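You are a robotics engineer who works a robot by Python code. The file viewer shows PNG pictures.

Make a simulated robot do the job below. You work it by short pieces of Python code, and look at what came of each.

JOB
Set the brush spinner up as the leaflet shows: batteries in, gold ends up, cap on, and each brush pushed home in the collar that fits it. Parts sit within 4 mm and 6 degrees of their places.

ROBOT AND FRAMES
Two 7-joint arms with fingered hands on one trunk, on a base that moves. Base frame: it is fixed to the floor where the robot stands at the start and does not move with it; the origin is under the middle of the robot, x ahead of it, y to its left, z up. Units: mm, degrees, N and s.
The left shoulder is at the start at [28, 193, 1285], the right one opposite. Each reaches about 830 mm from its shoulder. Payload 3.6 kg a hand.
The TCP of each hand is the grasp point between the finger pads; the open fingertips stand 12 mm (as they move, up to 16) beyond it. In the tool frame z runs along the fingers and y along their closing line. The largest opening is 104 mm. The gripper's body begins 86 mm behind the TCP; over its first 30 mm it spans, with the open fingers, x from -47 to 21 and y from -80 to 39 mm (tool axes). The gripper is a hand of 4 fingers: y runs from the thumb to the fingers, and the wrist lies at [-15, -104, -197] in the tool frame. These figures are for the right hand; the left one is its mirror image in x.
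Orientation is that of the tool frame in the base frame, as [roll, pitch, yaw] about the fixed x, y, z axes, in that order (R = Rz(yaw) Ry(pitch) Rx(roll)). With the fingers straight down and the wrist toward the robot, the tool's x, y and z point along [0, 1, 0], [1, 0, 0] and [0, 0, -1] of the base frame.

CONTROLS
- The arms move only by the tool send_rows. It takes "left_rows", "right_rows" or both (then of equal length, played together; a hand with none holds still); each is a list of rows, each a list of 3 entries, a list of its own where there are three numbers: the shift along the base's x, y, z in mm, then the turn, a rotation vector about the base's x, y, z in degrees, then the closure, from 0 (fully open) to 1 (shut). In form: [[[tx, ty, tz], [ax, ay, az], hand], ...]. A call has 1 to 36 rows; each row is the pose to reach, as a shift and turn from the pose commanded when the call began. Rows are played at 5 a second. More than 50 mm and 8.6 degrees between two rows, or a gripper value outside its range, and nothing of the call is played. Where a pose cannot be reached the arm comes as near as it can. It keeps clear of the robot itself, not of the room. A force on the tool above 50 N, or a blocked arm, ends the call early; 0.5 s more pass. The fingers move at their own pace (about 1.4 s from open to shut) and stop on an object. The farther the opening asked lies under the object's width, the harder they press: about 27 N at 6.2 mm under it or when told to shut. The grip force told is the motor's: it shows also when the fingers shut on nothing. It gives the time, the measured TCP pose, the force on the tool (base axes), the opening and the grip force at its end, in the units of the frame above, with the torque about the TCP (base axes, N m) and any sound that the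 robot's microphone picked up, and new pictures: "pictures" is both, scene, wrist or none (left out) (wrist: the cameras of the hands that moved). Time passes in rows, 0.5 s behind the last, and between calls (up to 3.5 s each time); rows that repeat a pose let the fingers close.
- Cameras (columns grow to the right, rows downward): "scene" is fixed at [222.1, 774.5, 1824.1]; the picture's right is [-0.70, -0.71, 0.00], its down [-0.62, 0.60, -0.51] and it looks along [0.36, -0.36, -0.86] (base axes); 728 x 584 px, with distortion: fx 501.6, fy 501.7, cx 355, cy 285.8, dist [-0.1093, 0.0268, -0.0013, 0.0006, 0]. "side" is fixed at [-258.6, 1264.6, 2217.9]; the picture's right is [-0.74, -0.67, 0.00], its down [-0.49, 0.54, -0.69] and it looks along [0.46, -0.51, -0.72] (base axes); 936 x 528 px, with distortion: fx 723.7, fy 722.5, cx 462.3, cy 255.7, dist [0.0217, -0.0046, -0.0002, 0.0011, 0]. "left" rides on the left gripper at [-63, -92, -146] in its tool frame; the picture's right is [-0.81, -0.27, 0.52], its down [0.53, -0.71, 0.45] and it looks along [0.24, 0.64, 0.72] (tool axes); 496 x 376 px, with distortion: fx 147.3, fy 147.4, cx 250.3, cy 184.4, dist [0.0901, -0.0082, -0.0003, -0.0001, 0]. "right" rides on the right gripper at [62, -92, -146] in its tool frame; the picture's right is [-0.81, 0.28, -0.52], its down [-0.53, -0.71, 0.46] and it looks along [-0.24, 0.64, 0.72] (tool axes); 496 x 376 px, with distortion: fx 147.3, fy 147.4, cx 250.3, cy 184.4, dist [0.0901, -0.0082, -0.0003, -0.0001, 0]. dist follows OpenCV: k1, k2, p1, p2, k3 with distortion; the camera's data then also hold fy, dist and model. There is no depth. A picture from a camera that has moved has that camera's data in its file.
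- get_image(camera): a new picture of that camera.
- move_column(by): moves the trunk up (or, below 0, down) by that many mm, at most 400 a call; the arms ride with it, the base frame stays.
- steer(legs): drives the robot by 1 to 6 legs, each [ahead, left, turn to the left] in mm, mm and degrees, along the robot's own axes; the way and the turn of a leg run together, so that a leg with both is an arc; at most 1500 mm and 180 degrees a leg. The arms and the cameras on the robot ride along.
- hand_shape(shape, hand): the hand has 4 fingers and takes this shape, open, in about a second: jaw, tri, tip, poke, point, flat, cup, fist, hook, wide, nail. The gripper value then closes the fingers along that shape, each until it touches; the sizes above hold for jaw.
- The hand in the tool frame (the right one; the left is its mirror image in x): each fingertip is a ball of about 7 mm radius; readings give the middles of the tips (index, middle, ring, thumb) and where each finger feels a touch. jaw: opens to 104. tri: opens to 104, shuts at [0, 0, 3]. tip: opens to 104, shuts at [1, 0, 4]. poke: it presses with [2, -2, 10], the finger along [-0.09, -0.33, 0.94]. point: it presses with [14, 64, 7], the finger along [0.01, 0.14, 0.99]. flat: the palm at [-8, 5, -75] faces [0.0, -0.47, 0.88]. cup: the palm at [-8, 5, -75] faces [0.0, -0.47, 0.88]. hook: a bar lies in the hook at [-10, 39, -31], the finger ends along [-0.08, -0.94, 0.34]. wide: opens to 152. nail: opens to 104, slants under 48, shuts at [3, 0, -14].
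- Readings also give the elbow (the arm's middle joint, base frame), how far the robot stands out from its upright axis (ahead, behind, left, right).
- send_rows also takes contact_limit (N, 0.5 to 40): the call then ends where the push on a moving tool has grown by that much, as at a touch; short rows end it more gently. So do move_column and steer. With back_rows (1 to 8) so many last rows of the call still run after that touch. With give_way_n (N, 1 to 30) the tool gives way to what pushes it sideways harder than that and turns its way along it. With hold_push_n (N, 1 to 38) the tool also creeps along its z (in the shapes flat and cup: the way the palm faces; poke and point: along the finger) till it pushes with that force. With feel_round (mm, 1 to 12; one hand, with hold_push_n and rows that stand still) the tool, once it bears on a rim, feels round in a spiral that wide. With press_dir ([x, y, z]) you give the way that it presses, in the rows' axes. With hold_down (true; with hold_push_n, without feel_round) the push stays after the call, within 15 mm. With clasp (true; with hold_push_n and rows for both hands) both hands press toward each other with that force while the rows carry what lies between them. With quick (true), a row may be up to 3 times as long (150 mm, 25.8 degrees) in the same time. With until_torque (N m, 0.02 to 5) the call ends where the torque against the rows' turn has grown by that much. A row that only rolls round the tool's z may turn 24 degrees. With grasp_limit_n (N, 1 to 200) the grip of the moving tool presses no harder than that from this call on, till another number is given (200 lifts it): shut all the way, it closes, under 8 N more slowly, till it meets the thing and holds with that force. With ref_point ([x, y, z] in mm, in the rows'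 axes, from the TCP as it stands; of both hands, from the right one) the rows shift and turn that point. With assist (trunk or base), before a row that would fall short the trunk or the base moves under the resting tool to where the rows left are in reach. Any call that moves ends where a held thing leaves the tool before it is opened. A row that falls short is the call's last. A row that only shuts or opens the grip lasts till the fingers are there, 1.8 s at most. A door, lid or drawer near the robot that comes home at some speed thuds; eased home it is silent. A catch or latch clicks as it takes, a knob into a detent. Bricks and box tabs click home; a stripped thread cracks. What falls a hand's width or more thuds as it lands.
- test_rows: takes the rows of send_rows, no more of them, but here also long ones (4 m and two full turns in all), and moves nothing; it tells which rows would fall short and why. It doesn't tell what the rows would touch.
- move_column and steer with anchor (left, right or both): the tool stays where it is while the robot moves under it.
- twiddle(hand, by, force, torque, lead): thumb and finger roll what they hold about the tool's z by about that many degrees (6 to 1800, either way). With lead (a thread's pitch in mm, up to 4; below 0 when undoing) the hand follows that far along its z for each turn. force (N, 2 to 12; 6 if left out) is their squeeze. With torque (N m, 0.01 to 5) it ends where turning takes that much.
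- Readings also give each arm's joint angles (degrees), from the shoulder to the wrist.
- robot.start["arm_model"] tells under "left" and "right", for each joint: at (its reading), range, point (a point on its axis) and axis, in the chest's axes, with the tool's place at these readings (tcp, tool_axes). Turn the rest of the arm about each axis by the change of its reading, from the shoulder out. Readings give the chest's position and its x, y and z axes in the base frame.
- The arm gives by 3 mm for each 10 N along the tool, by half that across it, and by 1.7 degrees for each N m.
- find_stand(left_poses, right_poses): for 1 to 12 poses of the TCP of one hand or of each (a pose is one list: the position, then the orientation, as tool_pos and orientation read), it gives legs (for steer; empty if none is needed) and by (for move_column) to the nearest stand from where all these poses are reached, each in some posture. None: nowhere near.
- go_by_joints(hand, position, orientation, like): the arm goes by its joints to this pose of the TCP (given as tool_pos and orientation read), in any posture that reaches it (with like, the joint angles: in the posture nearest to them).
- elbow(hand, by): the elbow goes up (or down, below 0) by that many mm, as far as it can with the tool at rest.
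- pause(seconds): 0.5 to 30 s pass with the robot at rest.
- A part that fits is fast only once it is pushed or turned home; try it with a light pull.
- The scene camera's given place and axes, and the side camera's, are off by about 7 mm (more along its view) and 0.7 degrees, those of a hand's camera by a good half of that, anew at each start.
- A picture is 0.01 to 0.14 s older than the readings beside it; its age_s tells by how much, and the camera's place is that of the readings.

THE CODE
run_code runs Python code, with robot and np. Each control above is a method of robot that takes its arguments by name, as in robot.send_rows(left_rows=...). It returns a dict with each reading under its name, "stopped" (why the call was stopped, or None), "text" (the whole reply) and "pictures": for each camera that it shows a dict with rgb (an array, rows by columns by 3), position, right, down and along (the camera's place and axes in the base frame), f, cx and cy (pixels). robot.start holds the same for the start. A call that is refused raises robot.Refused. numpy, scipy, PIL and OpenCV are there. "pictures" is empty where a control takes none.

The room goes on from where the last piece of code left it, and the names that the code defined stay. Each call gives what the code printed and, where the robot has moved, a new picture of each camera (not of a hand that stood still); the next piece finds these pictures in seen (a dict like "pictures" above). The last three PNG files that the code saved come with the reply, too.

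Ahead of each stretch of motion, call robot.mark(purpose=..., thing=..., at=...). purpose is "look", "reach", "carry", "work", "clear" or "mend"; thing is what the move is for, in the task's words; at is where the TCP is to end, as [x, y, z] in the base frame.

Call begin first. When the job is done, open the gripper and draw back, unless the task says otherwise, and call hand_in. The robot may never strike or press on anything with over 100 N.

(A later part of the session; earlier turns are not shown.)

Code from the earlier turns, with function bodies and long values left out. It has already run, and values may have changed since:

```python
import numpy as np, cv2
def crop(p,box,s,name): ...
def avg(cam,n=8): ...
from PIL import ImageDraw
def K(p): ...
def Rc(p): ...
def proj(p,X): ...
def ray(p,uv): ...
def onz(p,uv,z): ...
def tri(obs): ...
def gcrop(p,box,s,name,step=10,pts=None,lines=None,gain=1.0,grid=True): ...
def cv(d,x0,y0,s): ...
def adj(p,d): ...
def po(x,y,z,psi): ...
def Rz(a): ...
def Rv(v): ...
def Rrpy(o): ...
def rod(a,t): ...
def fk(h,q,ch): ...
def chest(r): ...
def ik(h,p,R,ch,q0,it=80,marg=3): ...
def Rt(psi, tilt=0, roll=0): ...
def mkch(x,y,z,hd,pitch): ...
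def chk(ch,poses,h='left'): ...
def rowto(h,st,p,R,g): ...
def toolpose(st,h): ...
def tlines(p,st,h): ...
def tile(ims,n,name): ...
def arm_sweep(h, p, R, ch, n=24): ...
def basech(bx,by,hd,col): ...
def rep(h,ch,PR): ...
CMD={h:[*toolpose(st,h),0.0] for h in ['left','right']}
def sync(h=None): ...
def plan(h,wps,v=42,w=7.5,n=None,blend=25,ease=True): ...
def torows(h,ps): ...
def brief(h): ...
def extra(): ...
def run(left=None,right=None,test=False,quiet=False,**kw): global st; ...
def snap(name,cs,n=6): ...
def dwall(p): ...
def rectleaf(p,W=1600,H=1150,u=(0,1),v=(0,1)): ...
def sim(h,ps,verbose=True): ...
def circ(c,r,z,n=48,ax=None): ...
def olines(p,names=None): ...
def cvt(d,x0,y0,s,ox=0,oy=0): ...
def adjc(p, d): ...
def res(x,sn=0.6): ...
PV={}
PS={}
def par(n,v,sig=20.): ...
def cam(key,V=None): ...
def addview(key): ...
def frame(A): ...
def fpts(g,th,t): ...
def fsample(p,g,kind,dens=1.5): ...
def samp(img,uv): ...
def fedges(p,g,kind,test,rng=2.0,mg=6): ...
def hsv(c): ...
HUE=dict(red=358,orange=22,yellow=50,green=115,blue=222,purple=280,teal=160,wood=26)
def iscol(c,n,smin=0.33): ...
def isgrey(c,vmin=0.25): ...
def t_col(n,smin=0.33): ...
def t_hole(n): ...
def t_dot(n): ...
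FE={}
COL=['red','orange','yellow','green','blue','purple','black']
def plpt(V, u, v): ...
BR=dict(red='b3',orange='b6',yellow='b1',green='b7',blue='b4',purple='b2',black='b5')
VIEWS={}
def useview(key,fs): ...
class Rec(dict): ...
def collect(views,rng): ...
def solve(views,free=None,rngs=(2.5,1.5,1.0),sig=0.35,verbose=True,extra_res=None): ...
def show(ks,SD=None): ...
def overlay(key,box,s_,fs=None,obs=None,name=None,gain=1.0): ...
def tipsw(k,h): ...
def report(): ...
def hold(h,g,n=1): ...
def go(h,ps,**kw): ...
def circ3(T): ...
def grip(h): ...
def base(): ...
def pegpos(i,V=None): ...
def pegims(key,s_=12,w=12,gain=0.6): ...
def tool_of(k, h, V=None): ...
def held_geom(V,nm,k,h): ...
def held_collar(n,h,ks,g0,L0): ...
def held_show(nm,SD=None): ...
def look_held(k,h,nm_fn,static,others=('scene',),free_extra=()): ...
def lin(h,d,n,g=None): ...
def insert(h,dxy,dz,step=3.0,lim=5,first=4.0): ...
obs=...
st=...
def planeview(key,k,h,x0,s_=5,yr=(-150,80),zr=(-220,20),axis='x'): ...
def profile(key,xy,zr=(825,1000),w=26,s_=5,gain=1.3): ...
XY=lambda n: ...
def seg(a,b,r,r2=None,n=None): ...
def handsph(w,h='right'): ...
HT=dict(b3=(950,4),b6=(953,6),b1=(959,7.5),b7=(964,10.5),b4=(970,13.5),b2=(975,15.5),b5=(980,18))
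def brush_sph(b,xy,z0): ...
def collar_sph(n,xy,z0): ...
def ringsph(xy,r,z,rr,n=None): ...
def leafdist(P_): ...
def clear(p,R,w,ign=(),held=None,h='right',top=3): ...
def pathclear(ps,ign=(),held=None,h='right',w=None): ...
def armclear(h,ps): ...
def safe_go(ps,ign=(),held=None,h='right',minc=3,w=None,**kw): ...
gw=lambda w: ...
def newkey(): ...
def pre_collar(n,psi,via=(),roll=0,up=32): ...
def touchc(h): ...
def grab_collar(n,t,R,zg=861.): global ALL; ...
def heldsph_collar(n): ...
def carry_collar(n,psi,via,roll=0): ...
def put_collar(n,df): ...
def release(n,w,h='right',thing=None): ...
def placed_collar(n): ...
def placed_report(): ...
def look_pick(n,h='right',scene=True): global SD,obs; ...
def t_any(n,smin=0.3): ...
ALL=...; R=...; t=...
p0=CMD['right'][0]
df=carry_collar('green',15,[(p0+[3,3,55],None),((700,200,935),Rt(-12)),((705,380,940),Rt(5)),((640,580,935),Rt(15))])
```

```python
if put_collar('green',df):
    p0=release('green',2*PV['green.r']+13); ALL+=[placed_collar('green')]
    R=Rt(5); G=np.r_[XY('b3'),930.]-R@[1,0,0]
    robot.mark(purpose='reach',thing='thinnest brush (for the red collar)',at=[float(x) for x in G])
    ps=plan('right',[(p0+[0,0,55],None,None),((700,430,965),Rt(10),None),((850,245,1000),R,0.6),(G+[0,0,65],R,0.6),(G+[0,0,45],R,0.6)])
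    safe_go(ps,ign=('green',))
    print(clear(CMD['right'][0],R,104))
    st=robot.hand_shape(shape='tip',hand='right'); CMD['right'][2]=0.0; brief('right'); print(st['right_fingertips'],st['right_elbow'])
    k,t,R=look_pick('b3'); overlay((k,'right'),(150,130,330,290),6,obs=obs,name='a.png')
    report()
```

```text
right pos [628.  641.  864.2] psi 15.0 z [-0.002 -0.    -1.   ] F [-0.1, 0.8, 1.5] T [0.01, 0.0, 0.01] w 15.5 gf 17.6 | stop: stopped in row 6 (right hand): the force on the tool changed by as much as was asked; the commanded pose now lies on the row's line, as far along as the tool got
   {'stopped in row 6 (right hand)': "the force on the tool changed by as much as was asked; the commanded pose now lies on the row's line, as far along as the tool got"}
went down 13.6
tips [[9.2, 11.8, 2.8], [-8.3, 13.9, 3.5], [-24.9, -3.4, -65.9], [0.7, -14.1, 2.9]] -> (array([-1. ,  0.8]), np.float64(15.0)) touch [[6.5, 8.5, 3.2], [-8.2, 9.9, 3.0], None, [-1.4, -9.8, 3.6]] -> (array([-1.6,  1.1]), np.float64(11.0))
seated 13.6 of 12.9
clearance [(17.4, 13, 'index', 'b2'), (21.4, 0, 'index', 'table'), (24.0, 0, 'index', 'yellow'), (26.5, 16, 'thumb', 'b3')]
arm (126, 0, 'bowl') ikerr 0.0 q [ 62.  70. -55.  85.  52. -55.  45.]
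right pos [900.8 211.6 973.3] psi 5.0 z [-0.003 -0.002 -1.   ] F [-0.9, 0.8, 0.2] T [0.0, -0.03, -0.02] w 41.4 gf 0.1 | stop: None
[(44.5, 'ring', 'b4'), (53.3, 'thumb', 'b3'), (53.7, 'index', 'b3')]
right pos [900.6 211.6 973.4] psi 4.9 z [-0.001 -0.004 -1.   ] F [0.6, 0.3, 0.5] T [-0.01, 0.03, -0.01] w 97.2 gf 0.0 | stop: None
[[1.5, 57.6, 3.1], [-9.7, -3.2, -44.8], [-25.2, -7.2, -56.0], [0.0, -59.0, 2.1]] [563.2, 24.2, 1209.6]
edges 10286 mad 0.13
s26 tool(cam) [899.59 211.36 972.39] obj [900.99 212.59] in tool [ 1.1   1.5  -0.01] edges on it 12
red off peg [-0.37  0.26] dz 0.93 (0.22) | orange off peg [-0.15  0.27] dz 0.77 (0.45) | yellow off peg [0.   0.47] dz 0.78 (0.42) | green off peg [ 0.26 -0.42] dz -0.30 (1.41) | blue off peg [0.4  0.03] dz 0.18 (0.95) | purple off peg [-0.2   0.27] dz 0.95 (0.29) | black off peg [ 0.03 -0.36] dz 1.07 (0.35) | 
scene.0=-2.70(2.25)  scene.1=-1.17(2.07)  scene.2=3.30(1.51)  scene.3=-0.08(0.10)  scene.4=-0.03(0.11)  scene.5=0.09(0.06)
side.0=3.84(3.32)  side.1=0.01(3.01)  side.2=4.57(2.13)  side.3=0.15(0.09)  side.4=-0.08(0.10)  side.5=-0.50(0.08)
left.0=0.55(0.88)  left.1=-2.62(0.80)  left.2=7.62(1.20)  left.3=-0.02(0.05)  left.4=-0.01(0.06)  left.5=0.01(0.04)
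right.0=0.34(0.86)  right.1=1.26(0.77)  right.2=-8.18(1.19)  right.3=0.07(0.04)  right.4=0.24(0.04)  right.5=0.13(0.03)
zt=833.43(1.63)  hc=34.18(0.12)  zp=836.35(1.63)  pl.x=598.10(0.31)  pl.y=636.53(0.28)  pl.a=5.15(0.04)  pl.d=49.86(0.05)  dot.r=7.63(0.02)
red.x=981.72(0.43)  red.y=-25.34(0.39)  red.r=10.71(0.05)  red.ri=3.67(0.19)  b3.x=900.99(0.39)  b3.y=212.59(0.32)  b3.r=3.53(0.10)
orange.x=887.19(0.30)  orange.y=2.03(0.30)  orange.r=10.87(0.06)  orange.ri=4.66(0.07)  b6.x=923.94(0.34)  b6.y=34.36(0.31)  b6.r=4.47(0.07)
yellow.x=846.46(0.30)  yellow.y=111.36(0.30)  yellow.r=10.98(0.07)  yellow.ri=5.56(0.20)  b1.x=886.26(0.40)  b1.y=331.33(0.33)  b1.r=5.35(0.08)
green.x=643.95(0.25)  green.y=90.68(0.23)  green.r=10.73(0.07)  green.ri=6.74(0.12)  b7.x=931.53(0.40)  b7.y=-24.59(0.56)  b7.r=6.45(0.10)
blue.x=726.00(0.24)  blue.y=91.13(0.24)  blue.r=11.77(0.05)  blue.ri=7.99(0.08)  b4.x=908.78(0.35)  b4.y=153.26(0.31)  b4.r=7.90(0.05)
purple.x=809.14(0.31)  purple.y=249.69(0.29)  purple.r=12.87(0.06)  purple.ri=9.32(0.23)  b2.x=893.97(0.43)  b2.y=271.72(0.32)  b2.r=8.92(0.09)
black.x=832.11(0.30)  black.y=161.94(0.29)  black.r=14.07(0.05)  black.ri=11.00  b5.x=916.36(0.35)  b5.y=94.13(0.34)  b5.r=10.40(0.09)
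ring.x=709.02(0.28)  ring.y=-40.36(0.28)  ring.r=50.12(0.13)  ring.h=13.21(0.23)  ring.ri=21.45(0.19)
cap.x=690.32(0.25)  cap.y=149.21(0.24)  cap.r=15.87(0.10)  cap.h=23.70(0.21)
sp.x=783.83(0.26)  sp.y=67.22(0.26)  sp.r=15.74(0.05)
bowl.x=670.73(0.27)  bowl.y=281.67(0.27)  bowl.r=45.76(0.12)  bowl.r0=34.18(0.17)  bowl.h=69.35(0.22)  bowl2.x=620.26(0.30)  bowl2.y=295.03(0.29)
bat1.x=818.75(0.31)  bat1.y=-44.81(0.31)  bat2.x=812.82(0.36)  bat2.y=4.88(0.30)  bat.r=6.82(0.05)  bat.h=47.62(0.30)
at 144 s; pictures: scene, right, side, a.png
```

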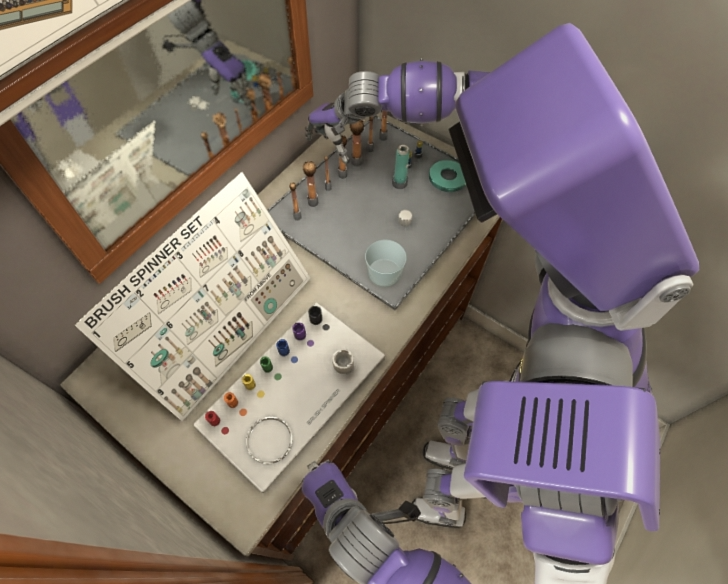

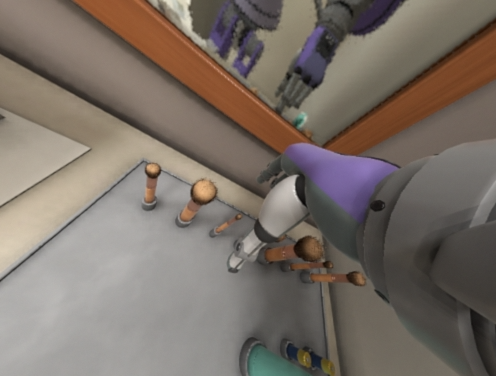

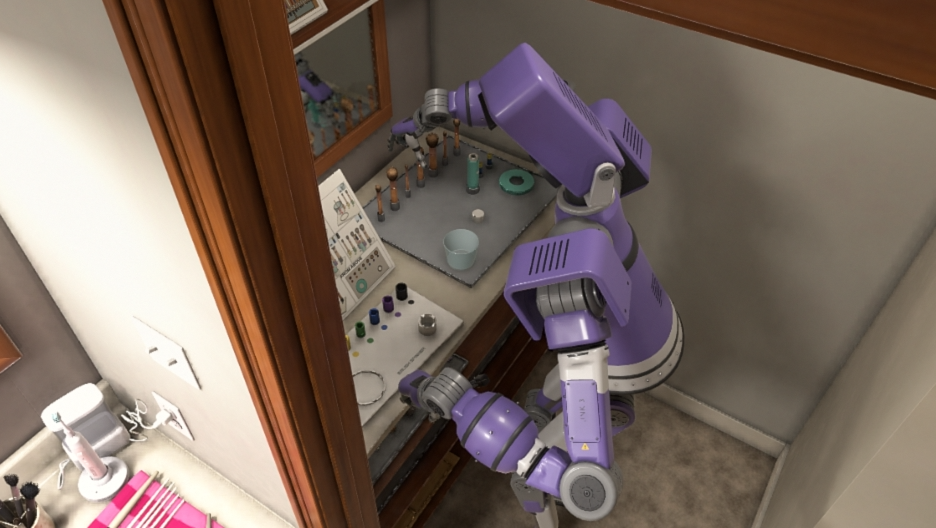

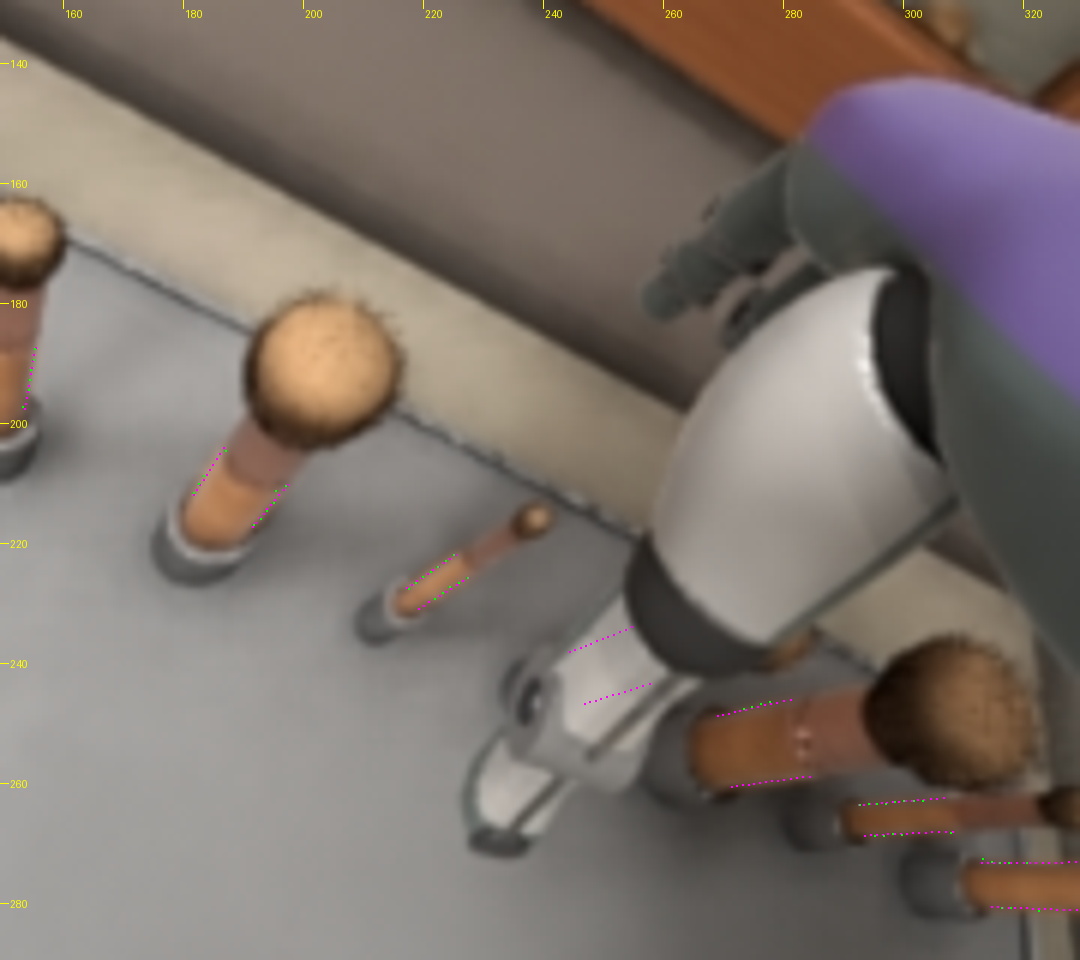

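```python
HUE['ferr']=16
def t_wood(ci,co):
    h,s_,v=hsv(ci); h2,s2,v2=hsv(co); return (h>8)&(h<36)&(s_>0.3)&(s2<s_-0.12)&(s2<0.3)
def baxis(V,b):
    A=np.array([V[b+'.tx'],V[b+'.ty'],57.3]); A/=np.linalg.norm(A)
    return np.array([V[b+'.x'],V[b+'.y'],V['zt']+50])-A*50,A
for n in COL:
    b=BR[n]; par(b+'.tx',0,1);par(b+'.ty',0,1);par(b+'.rf',PV[b+'.r']-0.3,1)
    if b=='b7': PS['b7.x']=(PV['b7.x'],5);PS['b7.y']=(PV['b7.y'],5)
    FE[b]=dict(fn=lambda V,b=b:(*baxis(V,b),V[b+'.r'],32,V[b+'.r'],72),kind='s',test=t_wood)
    FE[b+'f']=dict(fn=lambda V,b=b:(*baxis(V,b),V[b+'.rf'],80,V[b+'.rf'],102),kind='s',test=t_wood)
    ALL.append(b+'f')
    for key in VIEWS:
        if b in VIEWS[key]: VIEWS[key].append(b+'f')
SD,obs=solve(VIEWS,rngs=(1.5,1.0))
def bpoint(b,z):
    B,A=baxis(PV,b); return B+A*(z-B[2])/A[2]
for n in COL:
    b=BR[n]; show([b+e for e in('.x','.y','.r','.rf','.tx','.ty')],SD); print('   at 930',bpoint(b,930).round(2))
tile([profile(('s22','right'),XY('b5'),(825,1000)),profile(('s16','right'),XY('b2'),(825,1000)),profile(('s16','right'),XY('b1'),(825,1000)),profile(('s16','right'),XY('b3'),(825,1000)),profile(('s22','right'),XY('b6'),(825,1000)),profile(('s22','right'),XY('b7'),(825,1000)),profile(('s24','right'),XY('b3'),(825,1000))],7,'a.png')
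```

```text
edges 11699 mad 0.13
b3.x=901.47(0.37)  b3.y=212.55(0.32)  b3.r=3.49(0.09)  b3.rf=3.18(0.09)  b3.tx=0.14(0.38)  b3.ty=-0.16(0.18)
   at 930 [901.58 212.42 930.  ]
b6.x=924.25(0.34)  b6.y=34.30(0.31)  b6.r=4.52(0.06)  b6.rf=4.32(0.10)  b6.tx=-0.33(0.26)  b6.ty=0.23(0.22)
   at 930 [923.97  34.48 930.  ]
b1.x=886.60(0.38)  b1.y=331.24(0.33)  b1.r=5.11(0.06)  b1.rf=5.36(0.05)  b1.tx=-0.13(0.36)  b1.ty=0.22(0.21)
   at 930 [886.49 331.42 930.  ]
b7.x=932.05(0.37)  b7.y=-25.13(0.44)  b7.r=6.56(0.07)  b7.rf=6.36(0.06)  b7.tx=-0.17(0.29)  b7.ty=0.20(0.46)
   at 930 [931.91 -24.96 930.  ]
b4.x=908.96(0.33)  b4.y=153.22(0.31)  b4.r=7.88(0.05)  b4.rf=7.72(0.08)  b4.tx=0.26(0.29)  b4.ty=-0.44(0.16)
   at 930 [909.18 152.86 930.  ]
b2.x=894.03(0.39)  b2.y=271.81(0.32)  b2.r=8.89(0.08)  b2.rf=9.00(0.08)  b2.tx=0.01(0.46)  b2.ty=-0.01(0.16)
   at 930 [894.04 271.8  930.  ]
b5.x=916.57(0.33)  b5.y=93.97(0.33)  b5.r=10.42(0.08)  b5.rf=10.19(0.08)  b5.tx=0.16(0.30)  b5.ty=-0.44(0.24)
   at 930 [916.7   93.61 930.  ]
at 144 s; pictures: a.png
```

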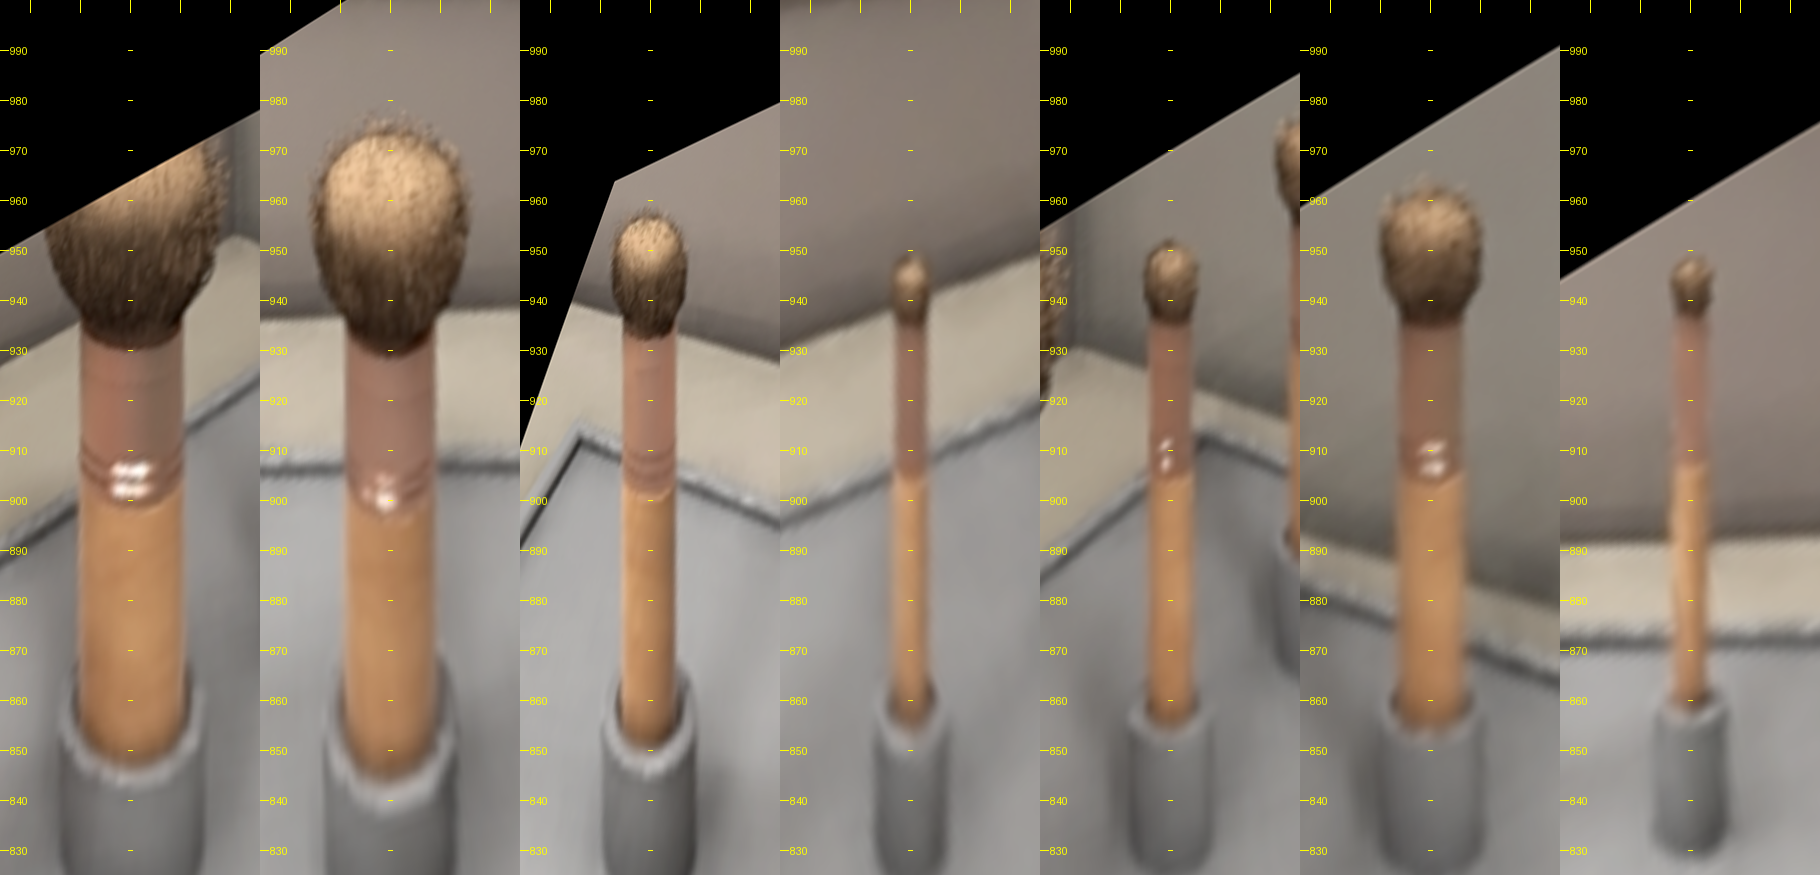

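```python
t,R=tool_of(k,'right'); PC=np.array([0.7,-0.5,0])
G=bpoint('b3',930)-R@PC
go('right',plan('right',[(CMD['right'][0]+G-t,None,0.75)],v=14)); print(st['right_fingertips'])
def quick_look(h='right',fs=None,n=10):
    k=newkey(); snap(k,[h],n=n); useview((k,h),ALL)
    SDq,ob=solve({(k,h):list(ALL)},free=lambda x:x.startswith(f'{k}.{h}.'),rngs=(2.0,1.0))
    t,R=tool_of(k,h); return k,t,R,ob
k,t,R,ob=quick_look(); print('brush in tool',(R.T@(bpoint('b3',t[2]-3.5)-t)).round(2),t.round(2))
p=cam((k,'right')); F=np.array(st['right_fingertips'])
im=overlay((k,'right'),(200,170,300,260),11,obs=ob,gain=1.3); d_=ImageDraw.Draw(im)
for u in proj(p,F[[0,3]]@R.T+t): X,Y=(u[0]-200+.5)*11,(u[1]-170+.5)*11; d_.ellipse([X-4,Y-4,X+4,Y+4],fill=(255,255,0))
im.save('a.png')
```

```text
right pos [904.1 211.8 931.5] psi 4.9 z [-0.001 -0.004 -1.   ] F [-0.9, 0.4, -0.1] T [-0.01, -0.03, -0.02] w 29.0 gf 0.1 | stop: None
[[1.4, 19.6, 3.9], [-8.8, -4.2, -47.5], [-25.2, -7.2, -56.0], [-0.2, -23.9, 2.1]]
edges 203 mad 0.23
brush in tool [ 0.77 -0.85  3.5 ] [902.5  211.75 931.83]
at 148 s; pictures: scene, right, side, a.png
```

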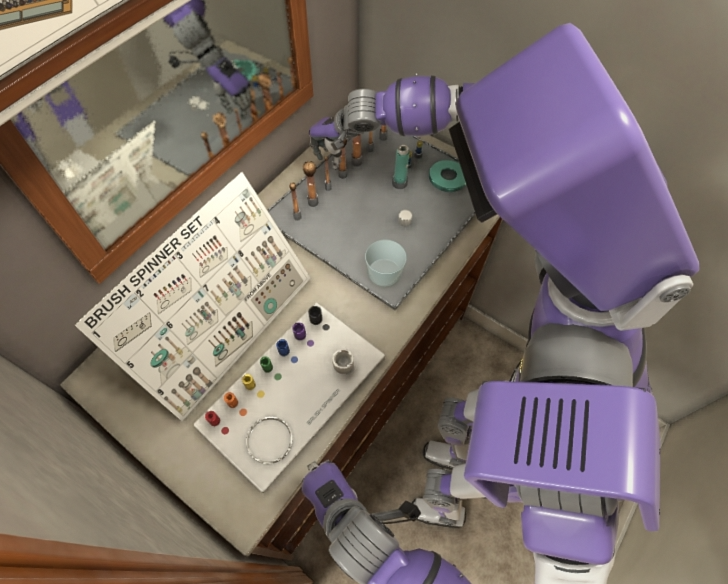

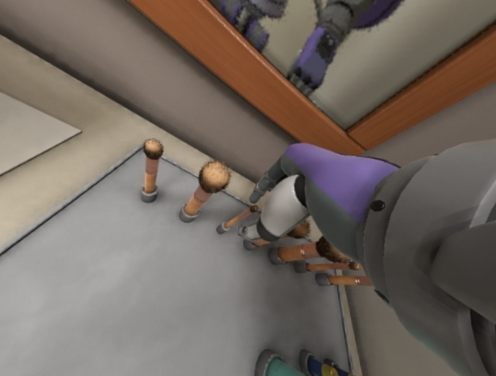

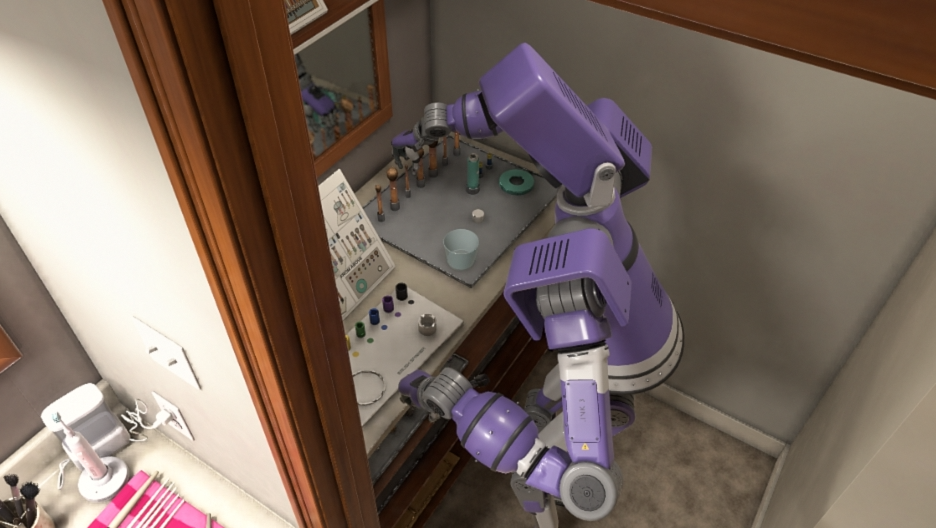

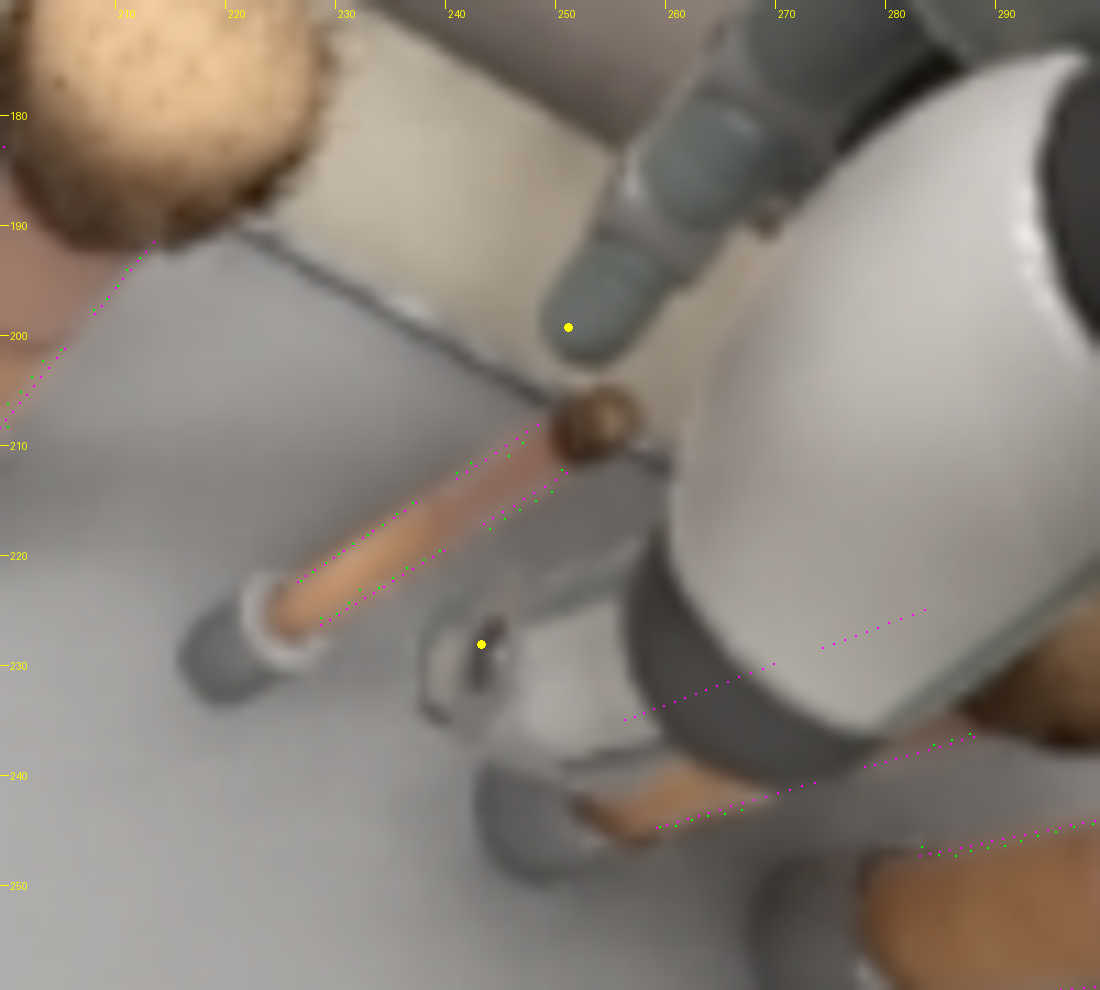

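```python
go('right',hold('right',1.0),grasp_limit_n=20); print(st['right_fingertips'],st.get('right_touch'))
k,t,R,ob=quick_look(); print('brush in tool',(R.T@(bpoint('b3',t[2]-3.5)-t)).round(2),t.round(2))
overlay((k,'right'),(200,170,300,260),11,obs=ob,gain=1.3,name='a.png')
```

```text
right pos [901.5 212.2 931.5] psi 4.9 z [-0.007 -0.006 -1.   ] F [-3.2, -1.4, -0.2] T [0.02, 0.01, 0.0] w 0.1 gf 20.1 | stop: None
   {'left_mean force': [0.1, -0.14, 0.17]}
[[3.4, -12.3, -2.3], [-9.4, -3.1, -52.9], [-24.7, -7.4, -62.1], [-5.5, 0.9, -0.5]] None
edges 186 mad 0.21
brush in tool [ 1.48 -0.21  3.5 ] [901.93 210.98 930.48]
at 150 s; pictures: scene, right, side, a.png
```

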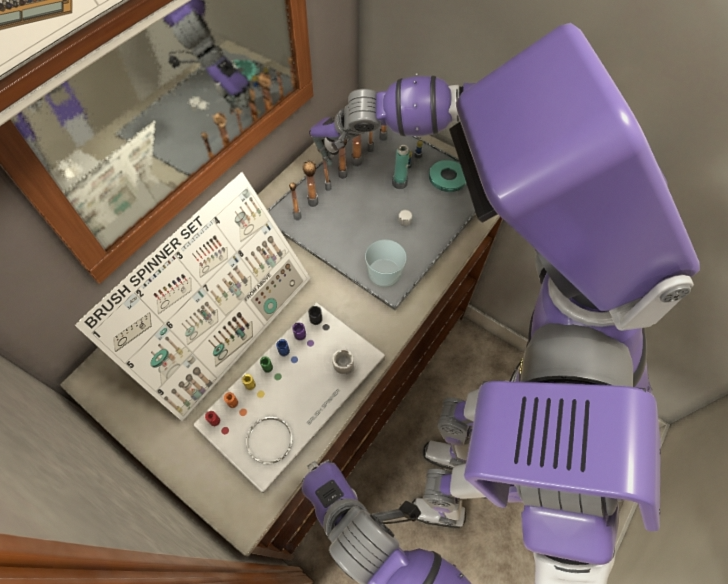

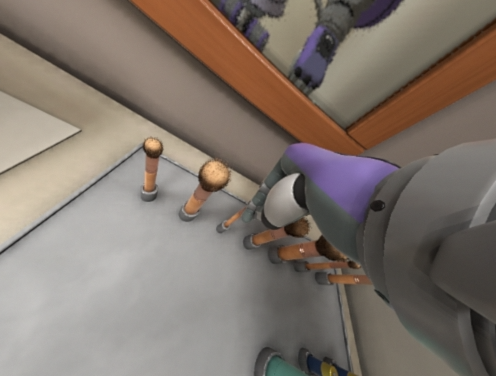

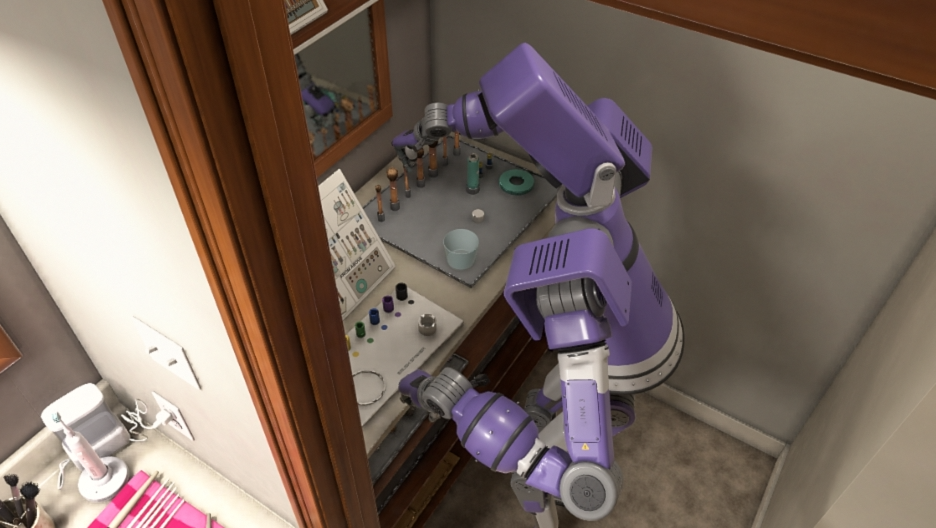

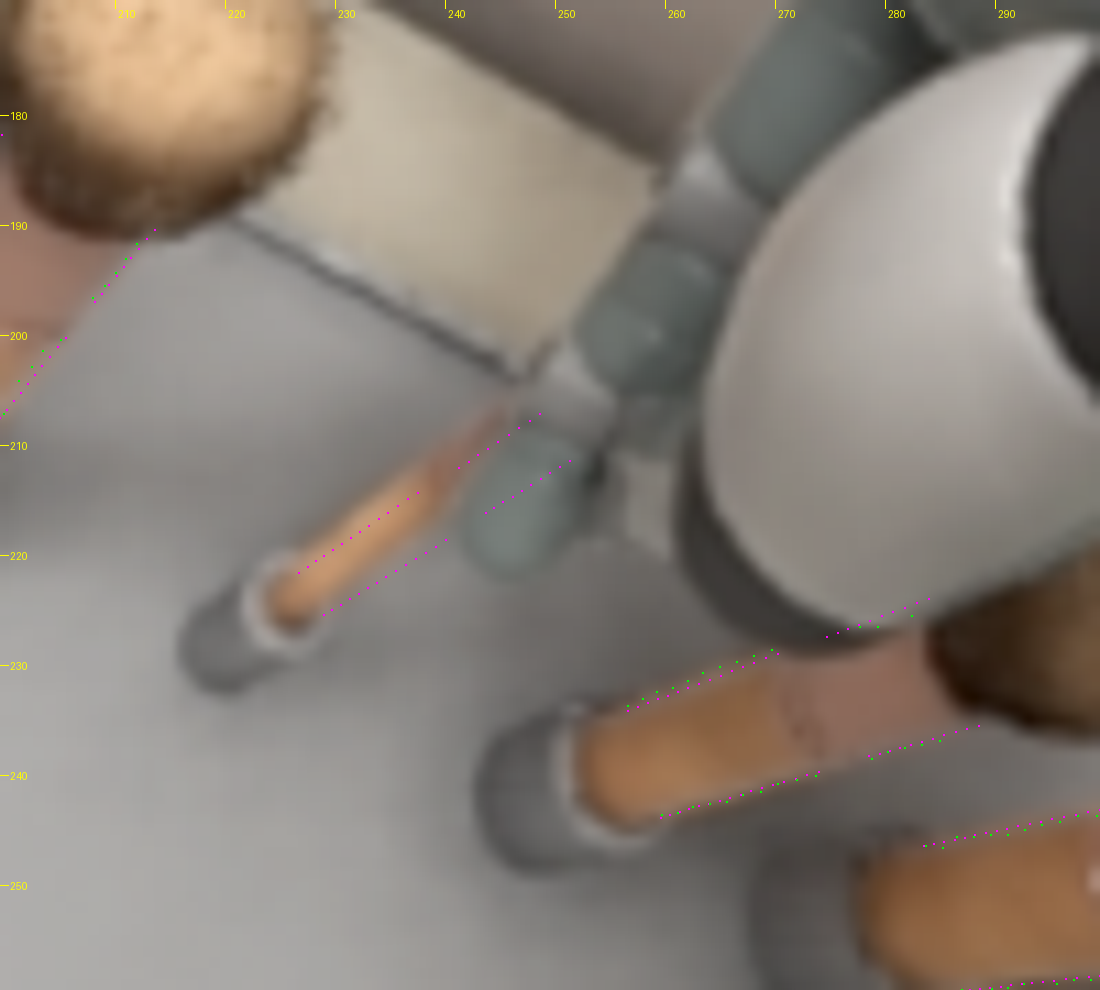

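```python
robot.mark(purpose='mend',thing='thinnest brush (for the red collar)',at=[902,212,962])
ps=lin('right',(-2,-1,30),4); ps.append((ps[-1][0],ps[-1][1],0.72))
go('right',ps); print(st['right_fingertips'])
ALL=[f for f in ALL if f not in('b3','b3f')]
k,t,R,ob=quick_look(); snap(k+'b',['scene','side'])
tile([overlay((k,'right'),(200,180,280,260),10,fs=['b3','b3f'],gain=1.3),overlay((k+'b','scene'),(305,145,350,195),16,fs=['b3','b3f'],gain=1.3),overlay((k+'b','side'),(385,155,430,205),16,fs=['b3','b3f'],gain=1.3)],2,'a.png')
```

```text
right pos [899.6 211.2 961.6] psi 4.9 z [-0.005 -0.004 -1.   ] F [0.7, 0.8, -0.2] T [0.0, 0.01, 0.03] w 29.4 gf 0.3 | stop: None
[[-0.2, 20.9, 3.7], [-8.2, -4.9, -46.8], [-24.9, -7.5, -55.2], [-0.1, -22.8, 2.6]]
edges 148 mad 0.23
at 152 s; pictures: scene, right, side, a.png
```

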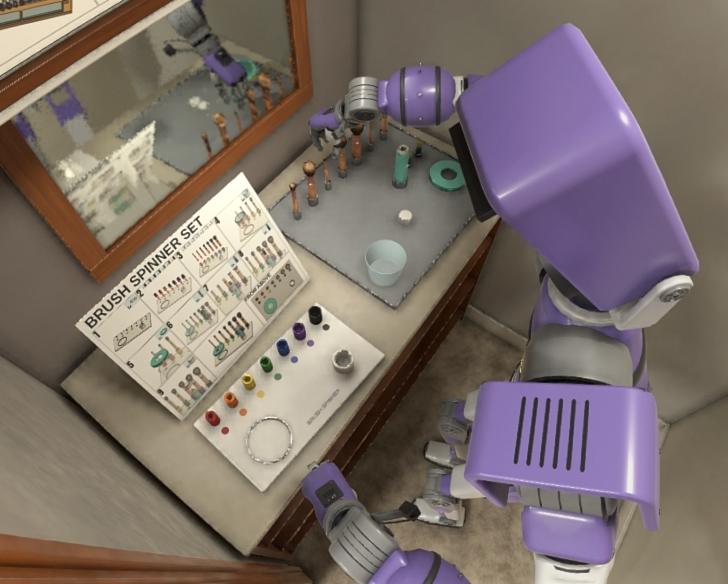

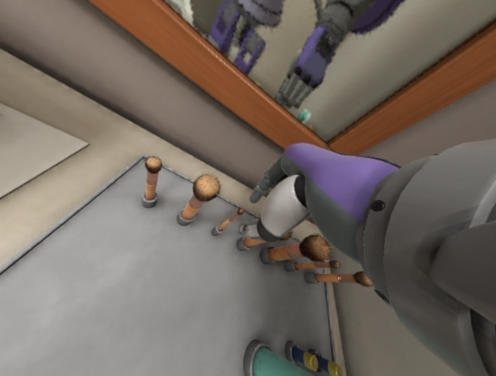

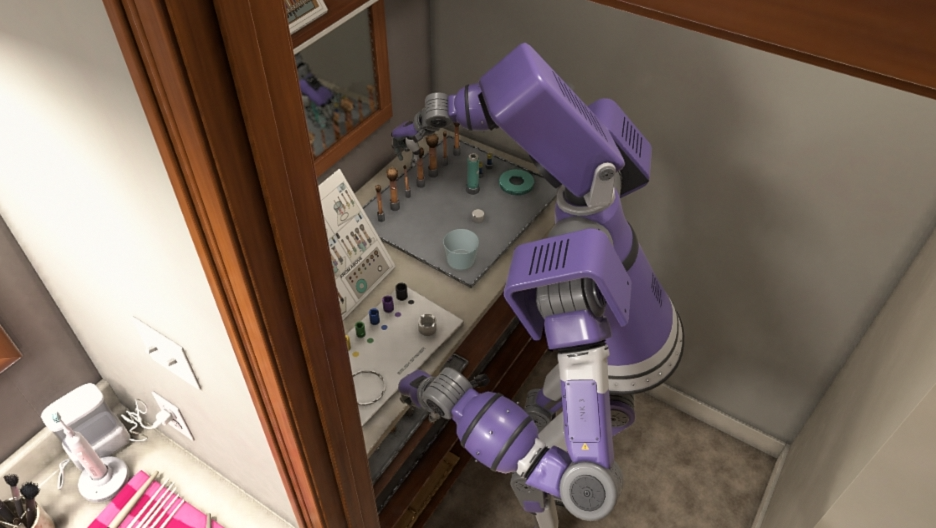

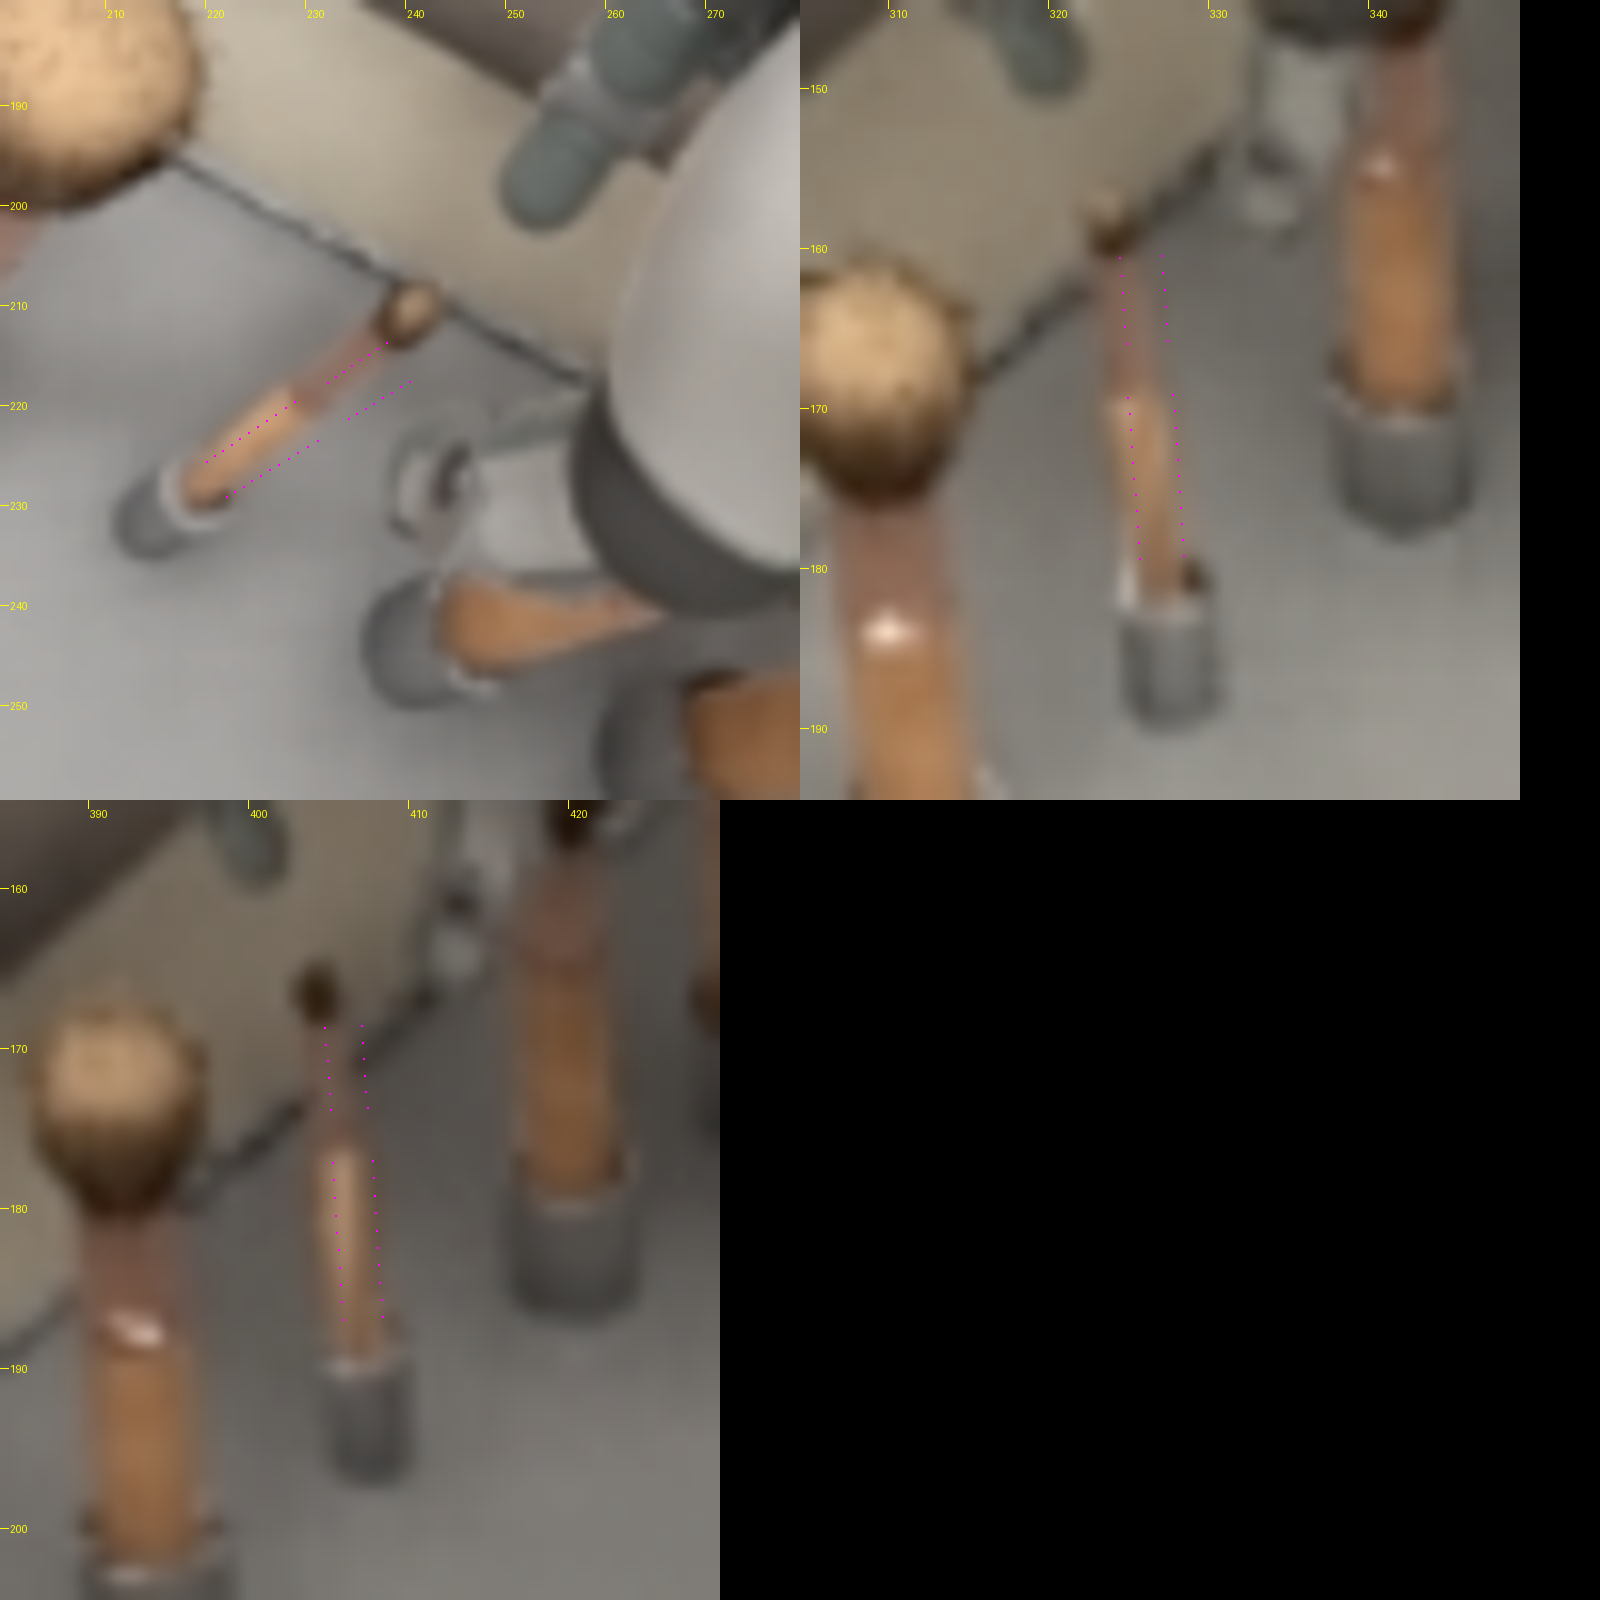

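```python
HOLD={b:bpoint(b,850)[:2].copy() for b in HT}
def refit_brush(b,nm,keys,headobs=None,hz=None):
    if nm+'.x' not in PV:
        par(nm+'.x',PV[b+'.x'],4);par(nm+'.y',PV[b+'.y'],4);par(nm+'.tx',0,4);par(nm+'.ty',0,4)
    FE[nm]=dict(fn=lambda V:(*baxis(V,nm),V[b+'.r'],32,V[b+'.r'],72),kind='s',test=t_wood)
    FE[nm+'f']=dict(fn=lambda V:(*baxis(V,nm),V[b+'.rf'],78,V[b+'.rf'],100),kind='s',test=t_wood)
    ex=[lambda V:(baxis(V,nm)[0][:2]-HOLD[b])/1.0]
    for key,uv in (headobs or []): ex.append(lambda V,key=key,uv=uv:(proj(cam(key),baxis(V,nm)[0]+baxis(V,nm)[1]*hz)[0]-uv)/0.4)
    return solve({key:[nm,nm+'f'] for key in keys},free=lambda x:x.startswith(nm+'.'),extra_res=ex,rngs=(3,2,1.5,1))
kb=k+'b'; ho=[((k,'right'),(200+410/10-.5,180+313/10-.5)),((kb,'scene'),(305+308/16-.5,145+222/16-.5)),((kb,'side'),(385+316/16-.5,155+193/16-.5))]
X,e=tri([(cam(a),b_) for a,b_ in ho]); print(X,e)
par('b3n.x',PV['b3.x']+1.7,4);par('b3n.y',PV['b3.y']+1.2,4);par('b3n.tx',2,4);par('b3n.ty',1.5,4)
SD,obs=refit_brush('b3','b3n',[(k,'right'),(kb,'scene'),(kb,'side')],ho,109.5)
show(['b3n'+e for e in('.x','.y','.tx','.ty')],SD); print(bpoint('b3n',926),baxis(PV,'b3n'),HOLD['b3'])
tile([overlay((k,'right'),(200,180,280,260),10,fs=['b3n','b3nf'],obs=obs,gain=1.3),overlay((k+'b','scene'),(305,145,350,195),16,fs=['b3n','b3nf'],obs=obs,gain=1.3)],2,'a.png')
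```

```text
[903.85383614 216.5132599  942.17654675] [array([-0. ,  0.1]), array([ 0., -0.]), array([-0.1, -0. ])]
edges 59 mad 0.27
b3n.x=902.21(0.49)  b3n.y=214.39(0.33)  b3n.tx=1.21(0.54)  b3n.ty=2.09(0.42)
[903.11420058 215.95271355 926.        ] (array([901.15219165, 212.56799046, 833.2533861 ]), array([0.02113571, 0.03646188, 0.99911151])) [901.39005275 212.6393059 ]
at 152 s; pictures: a.png
```

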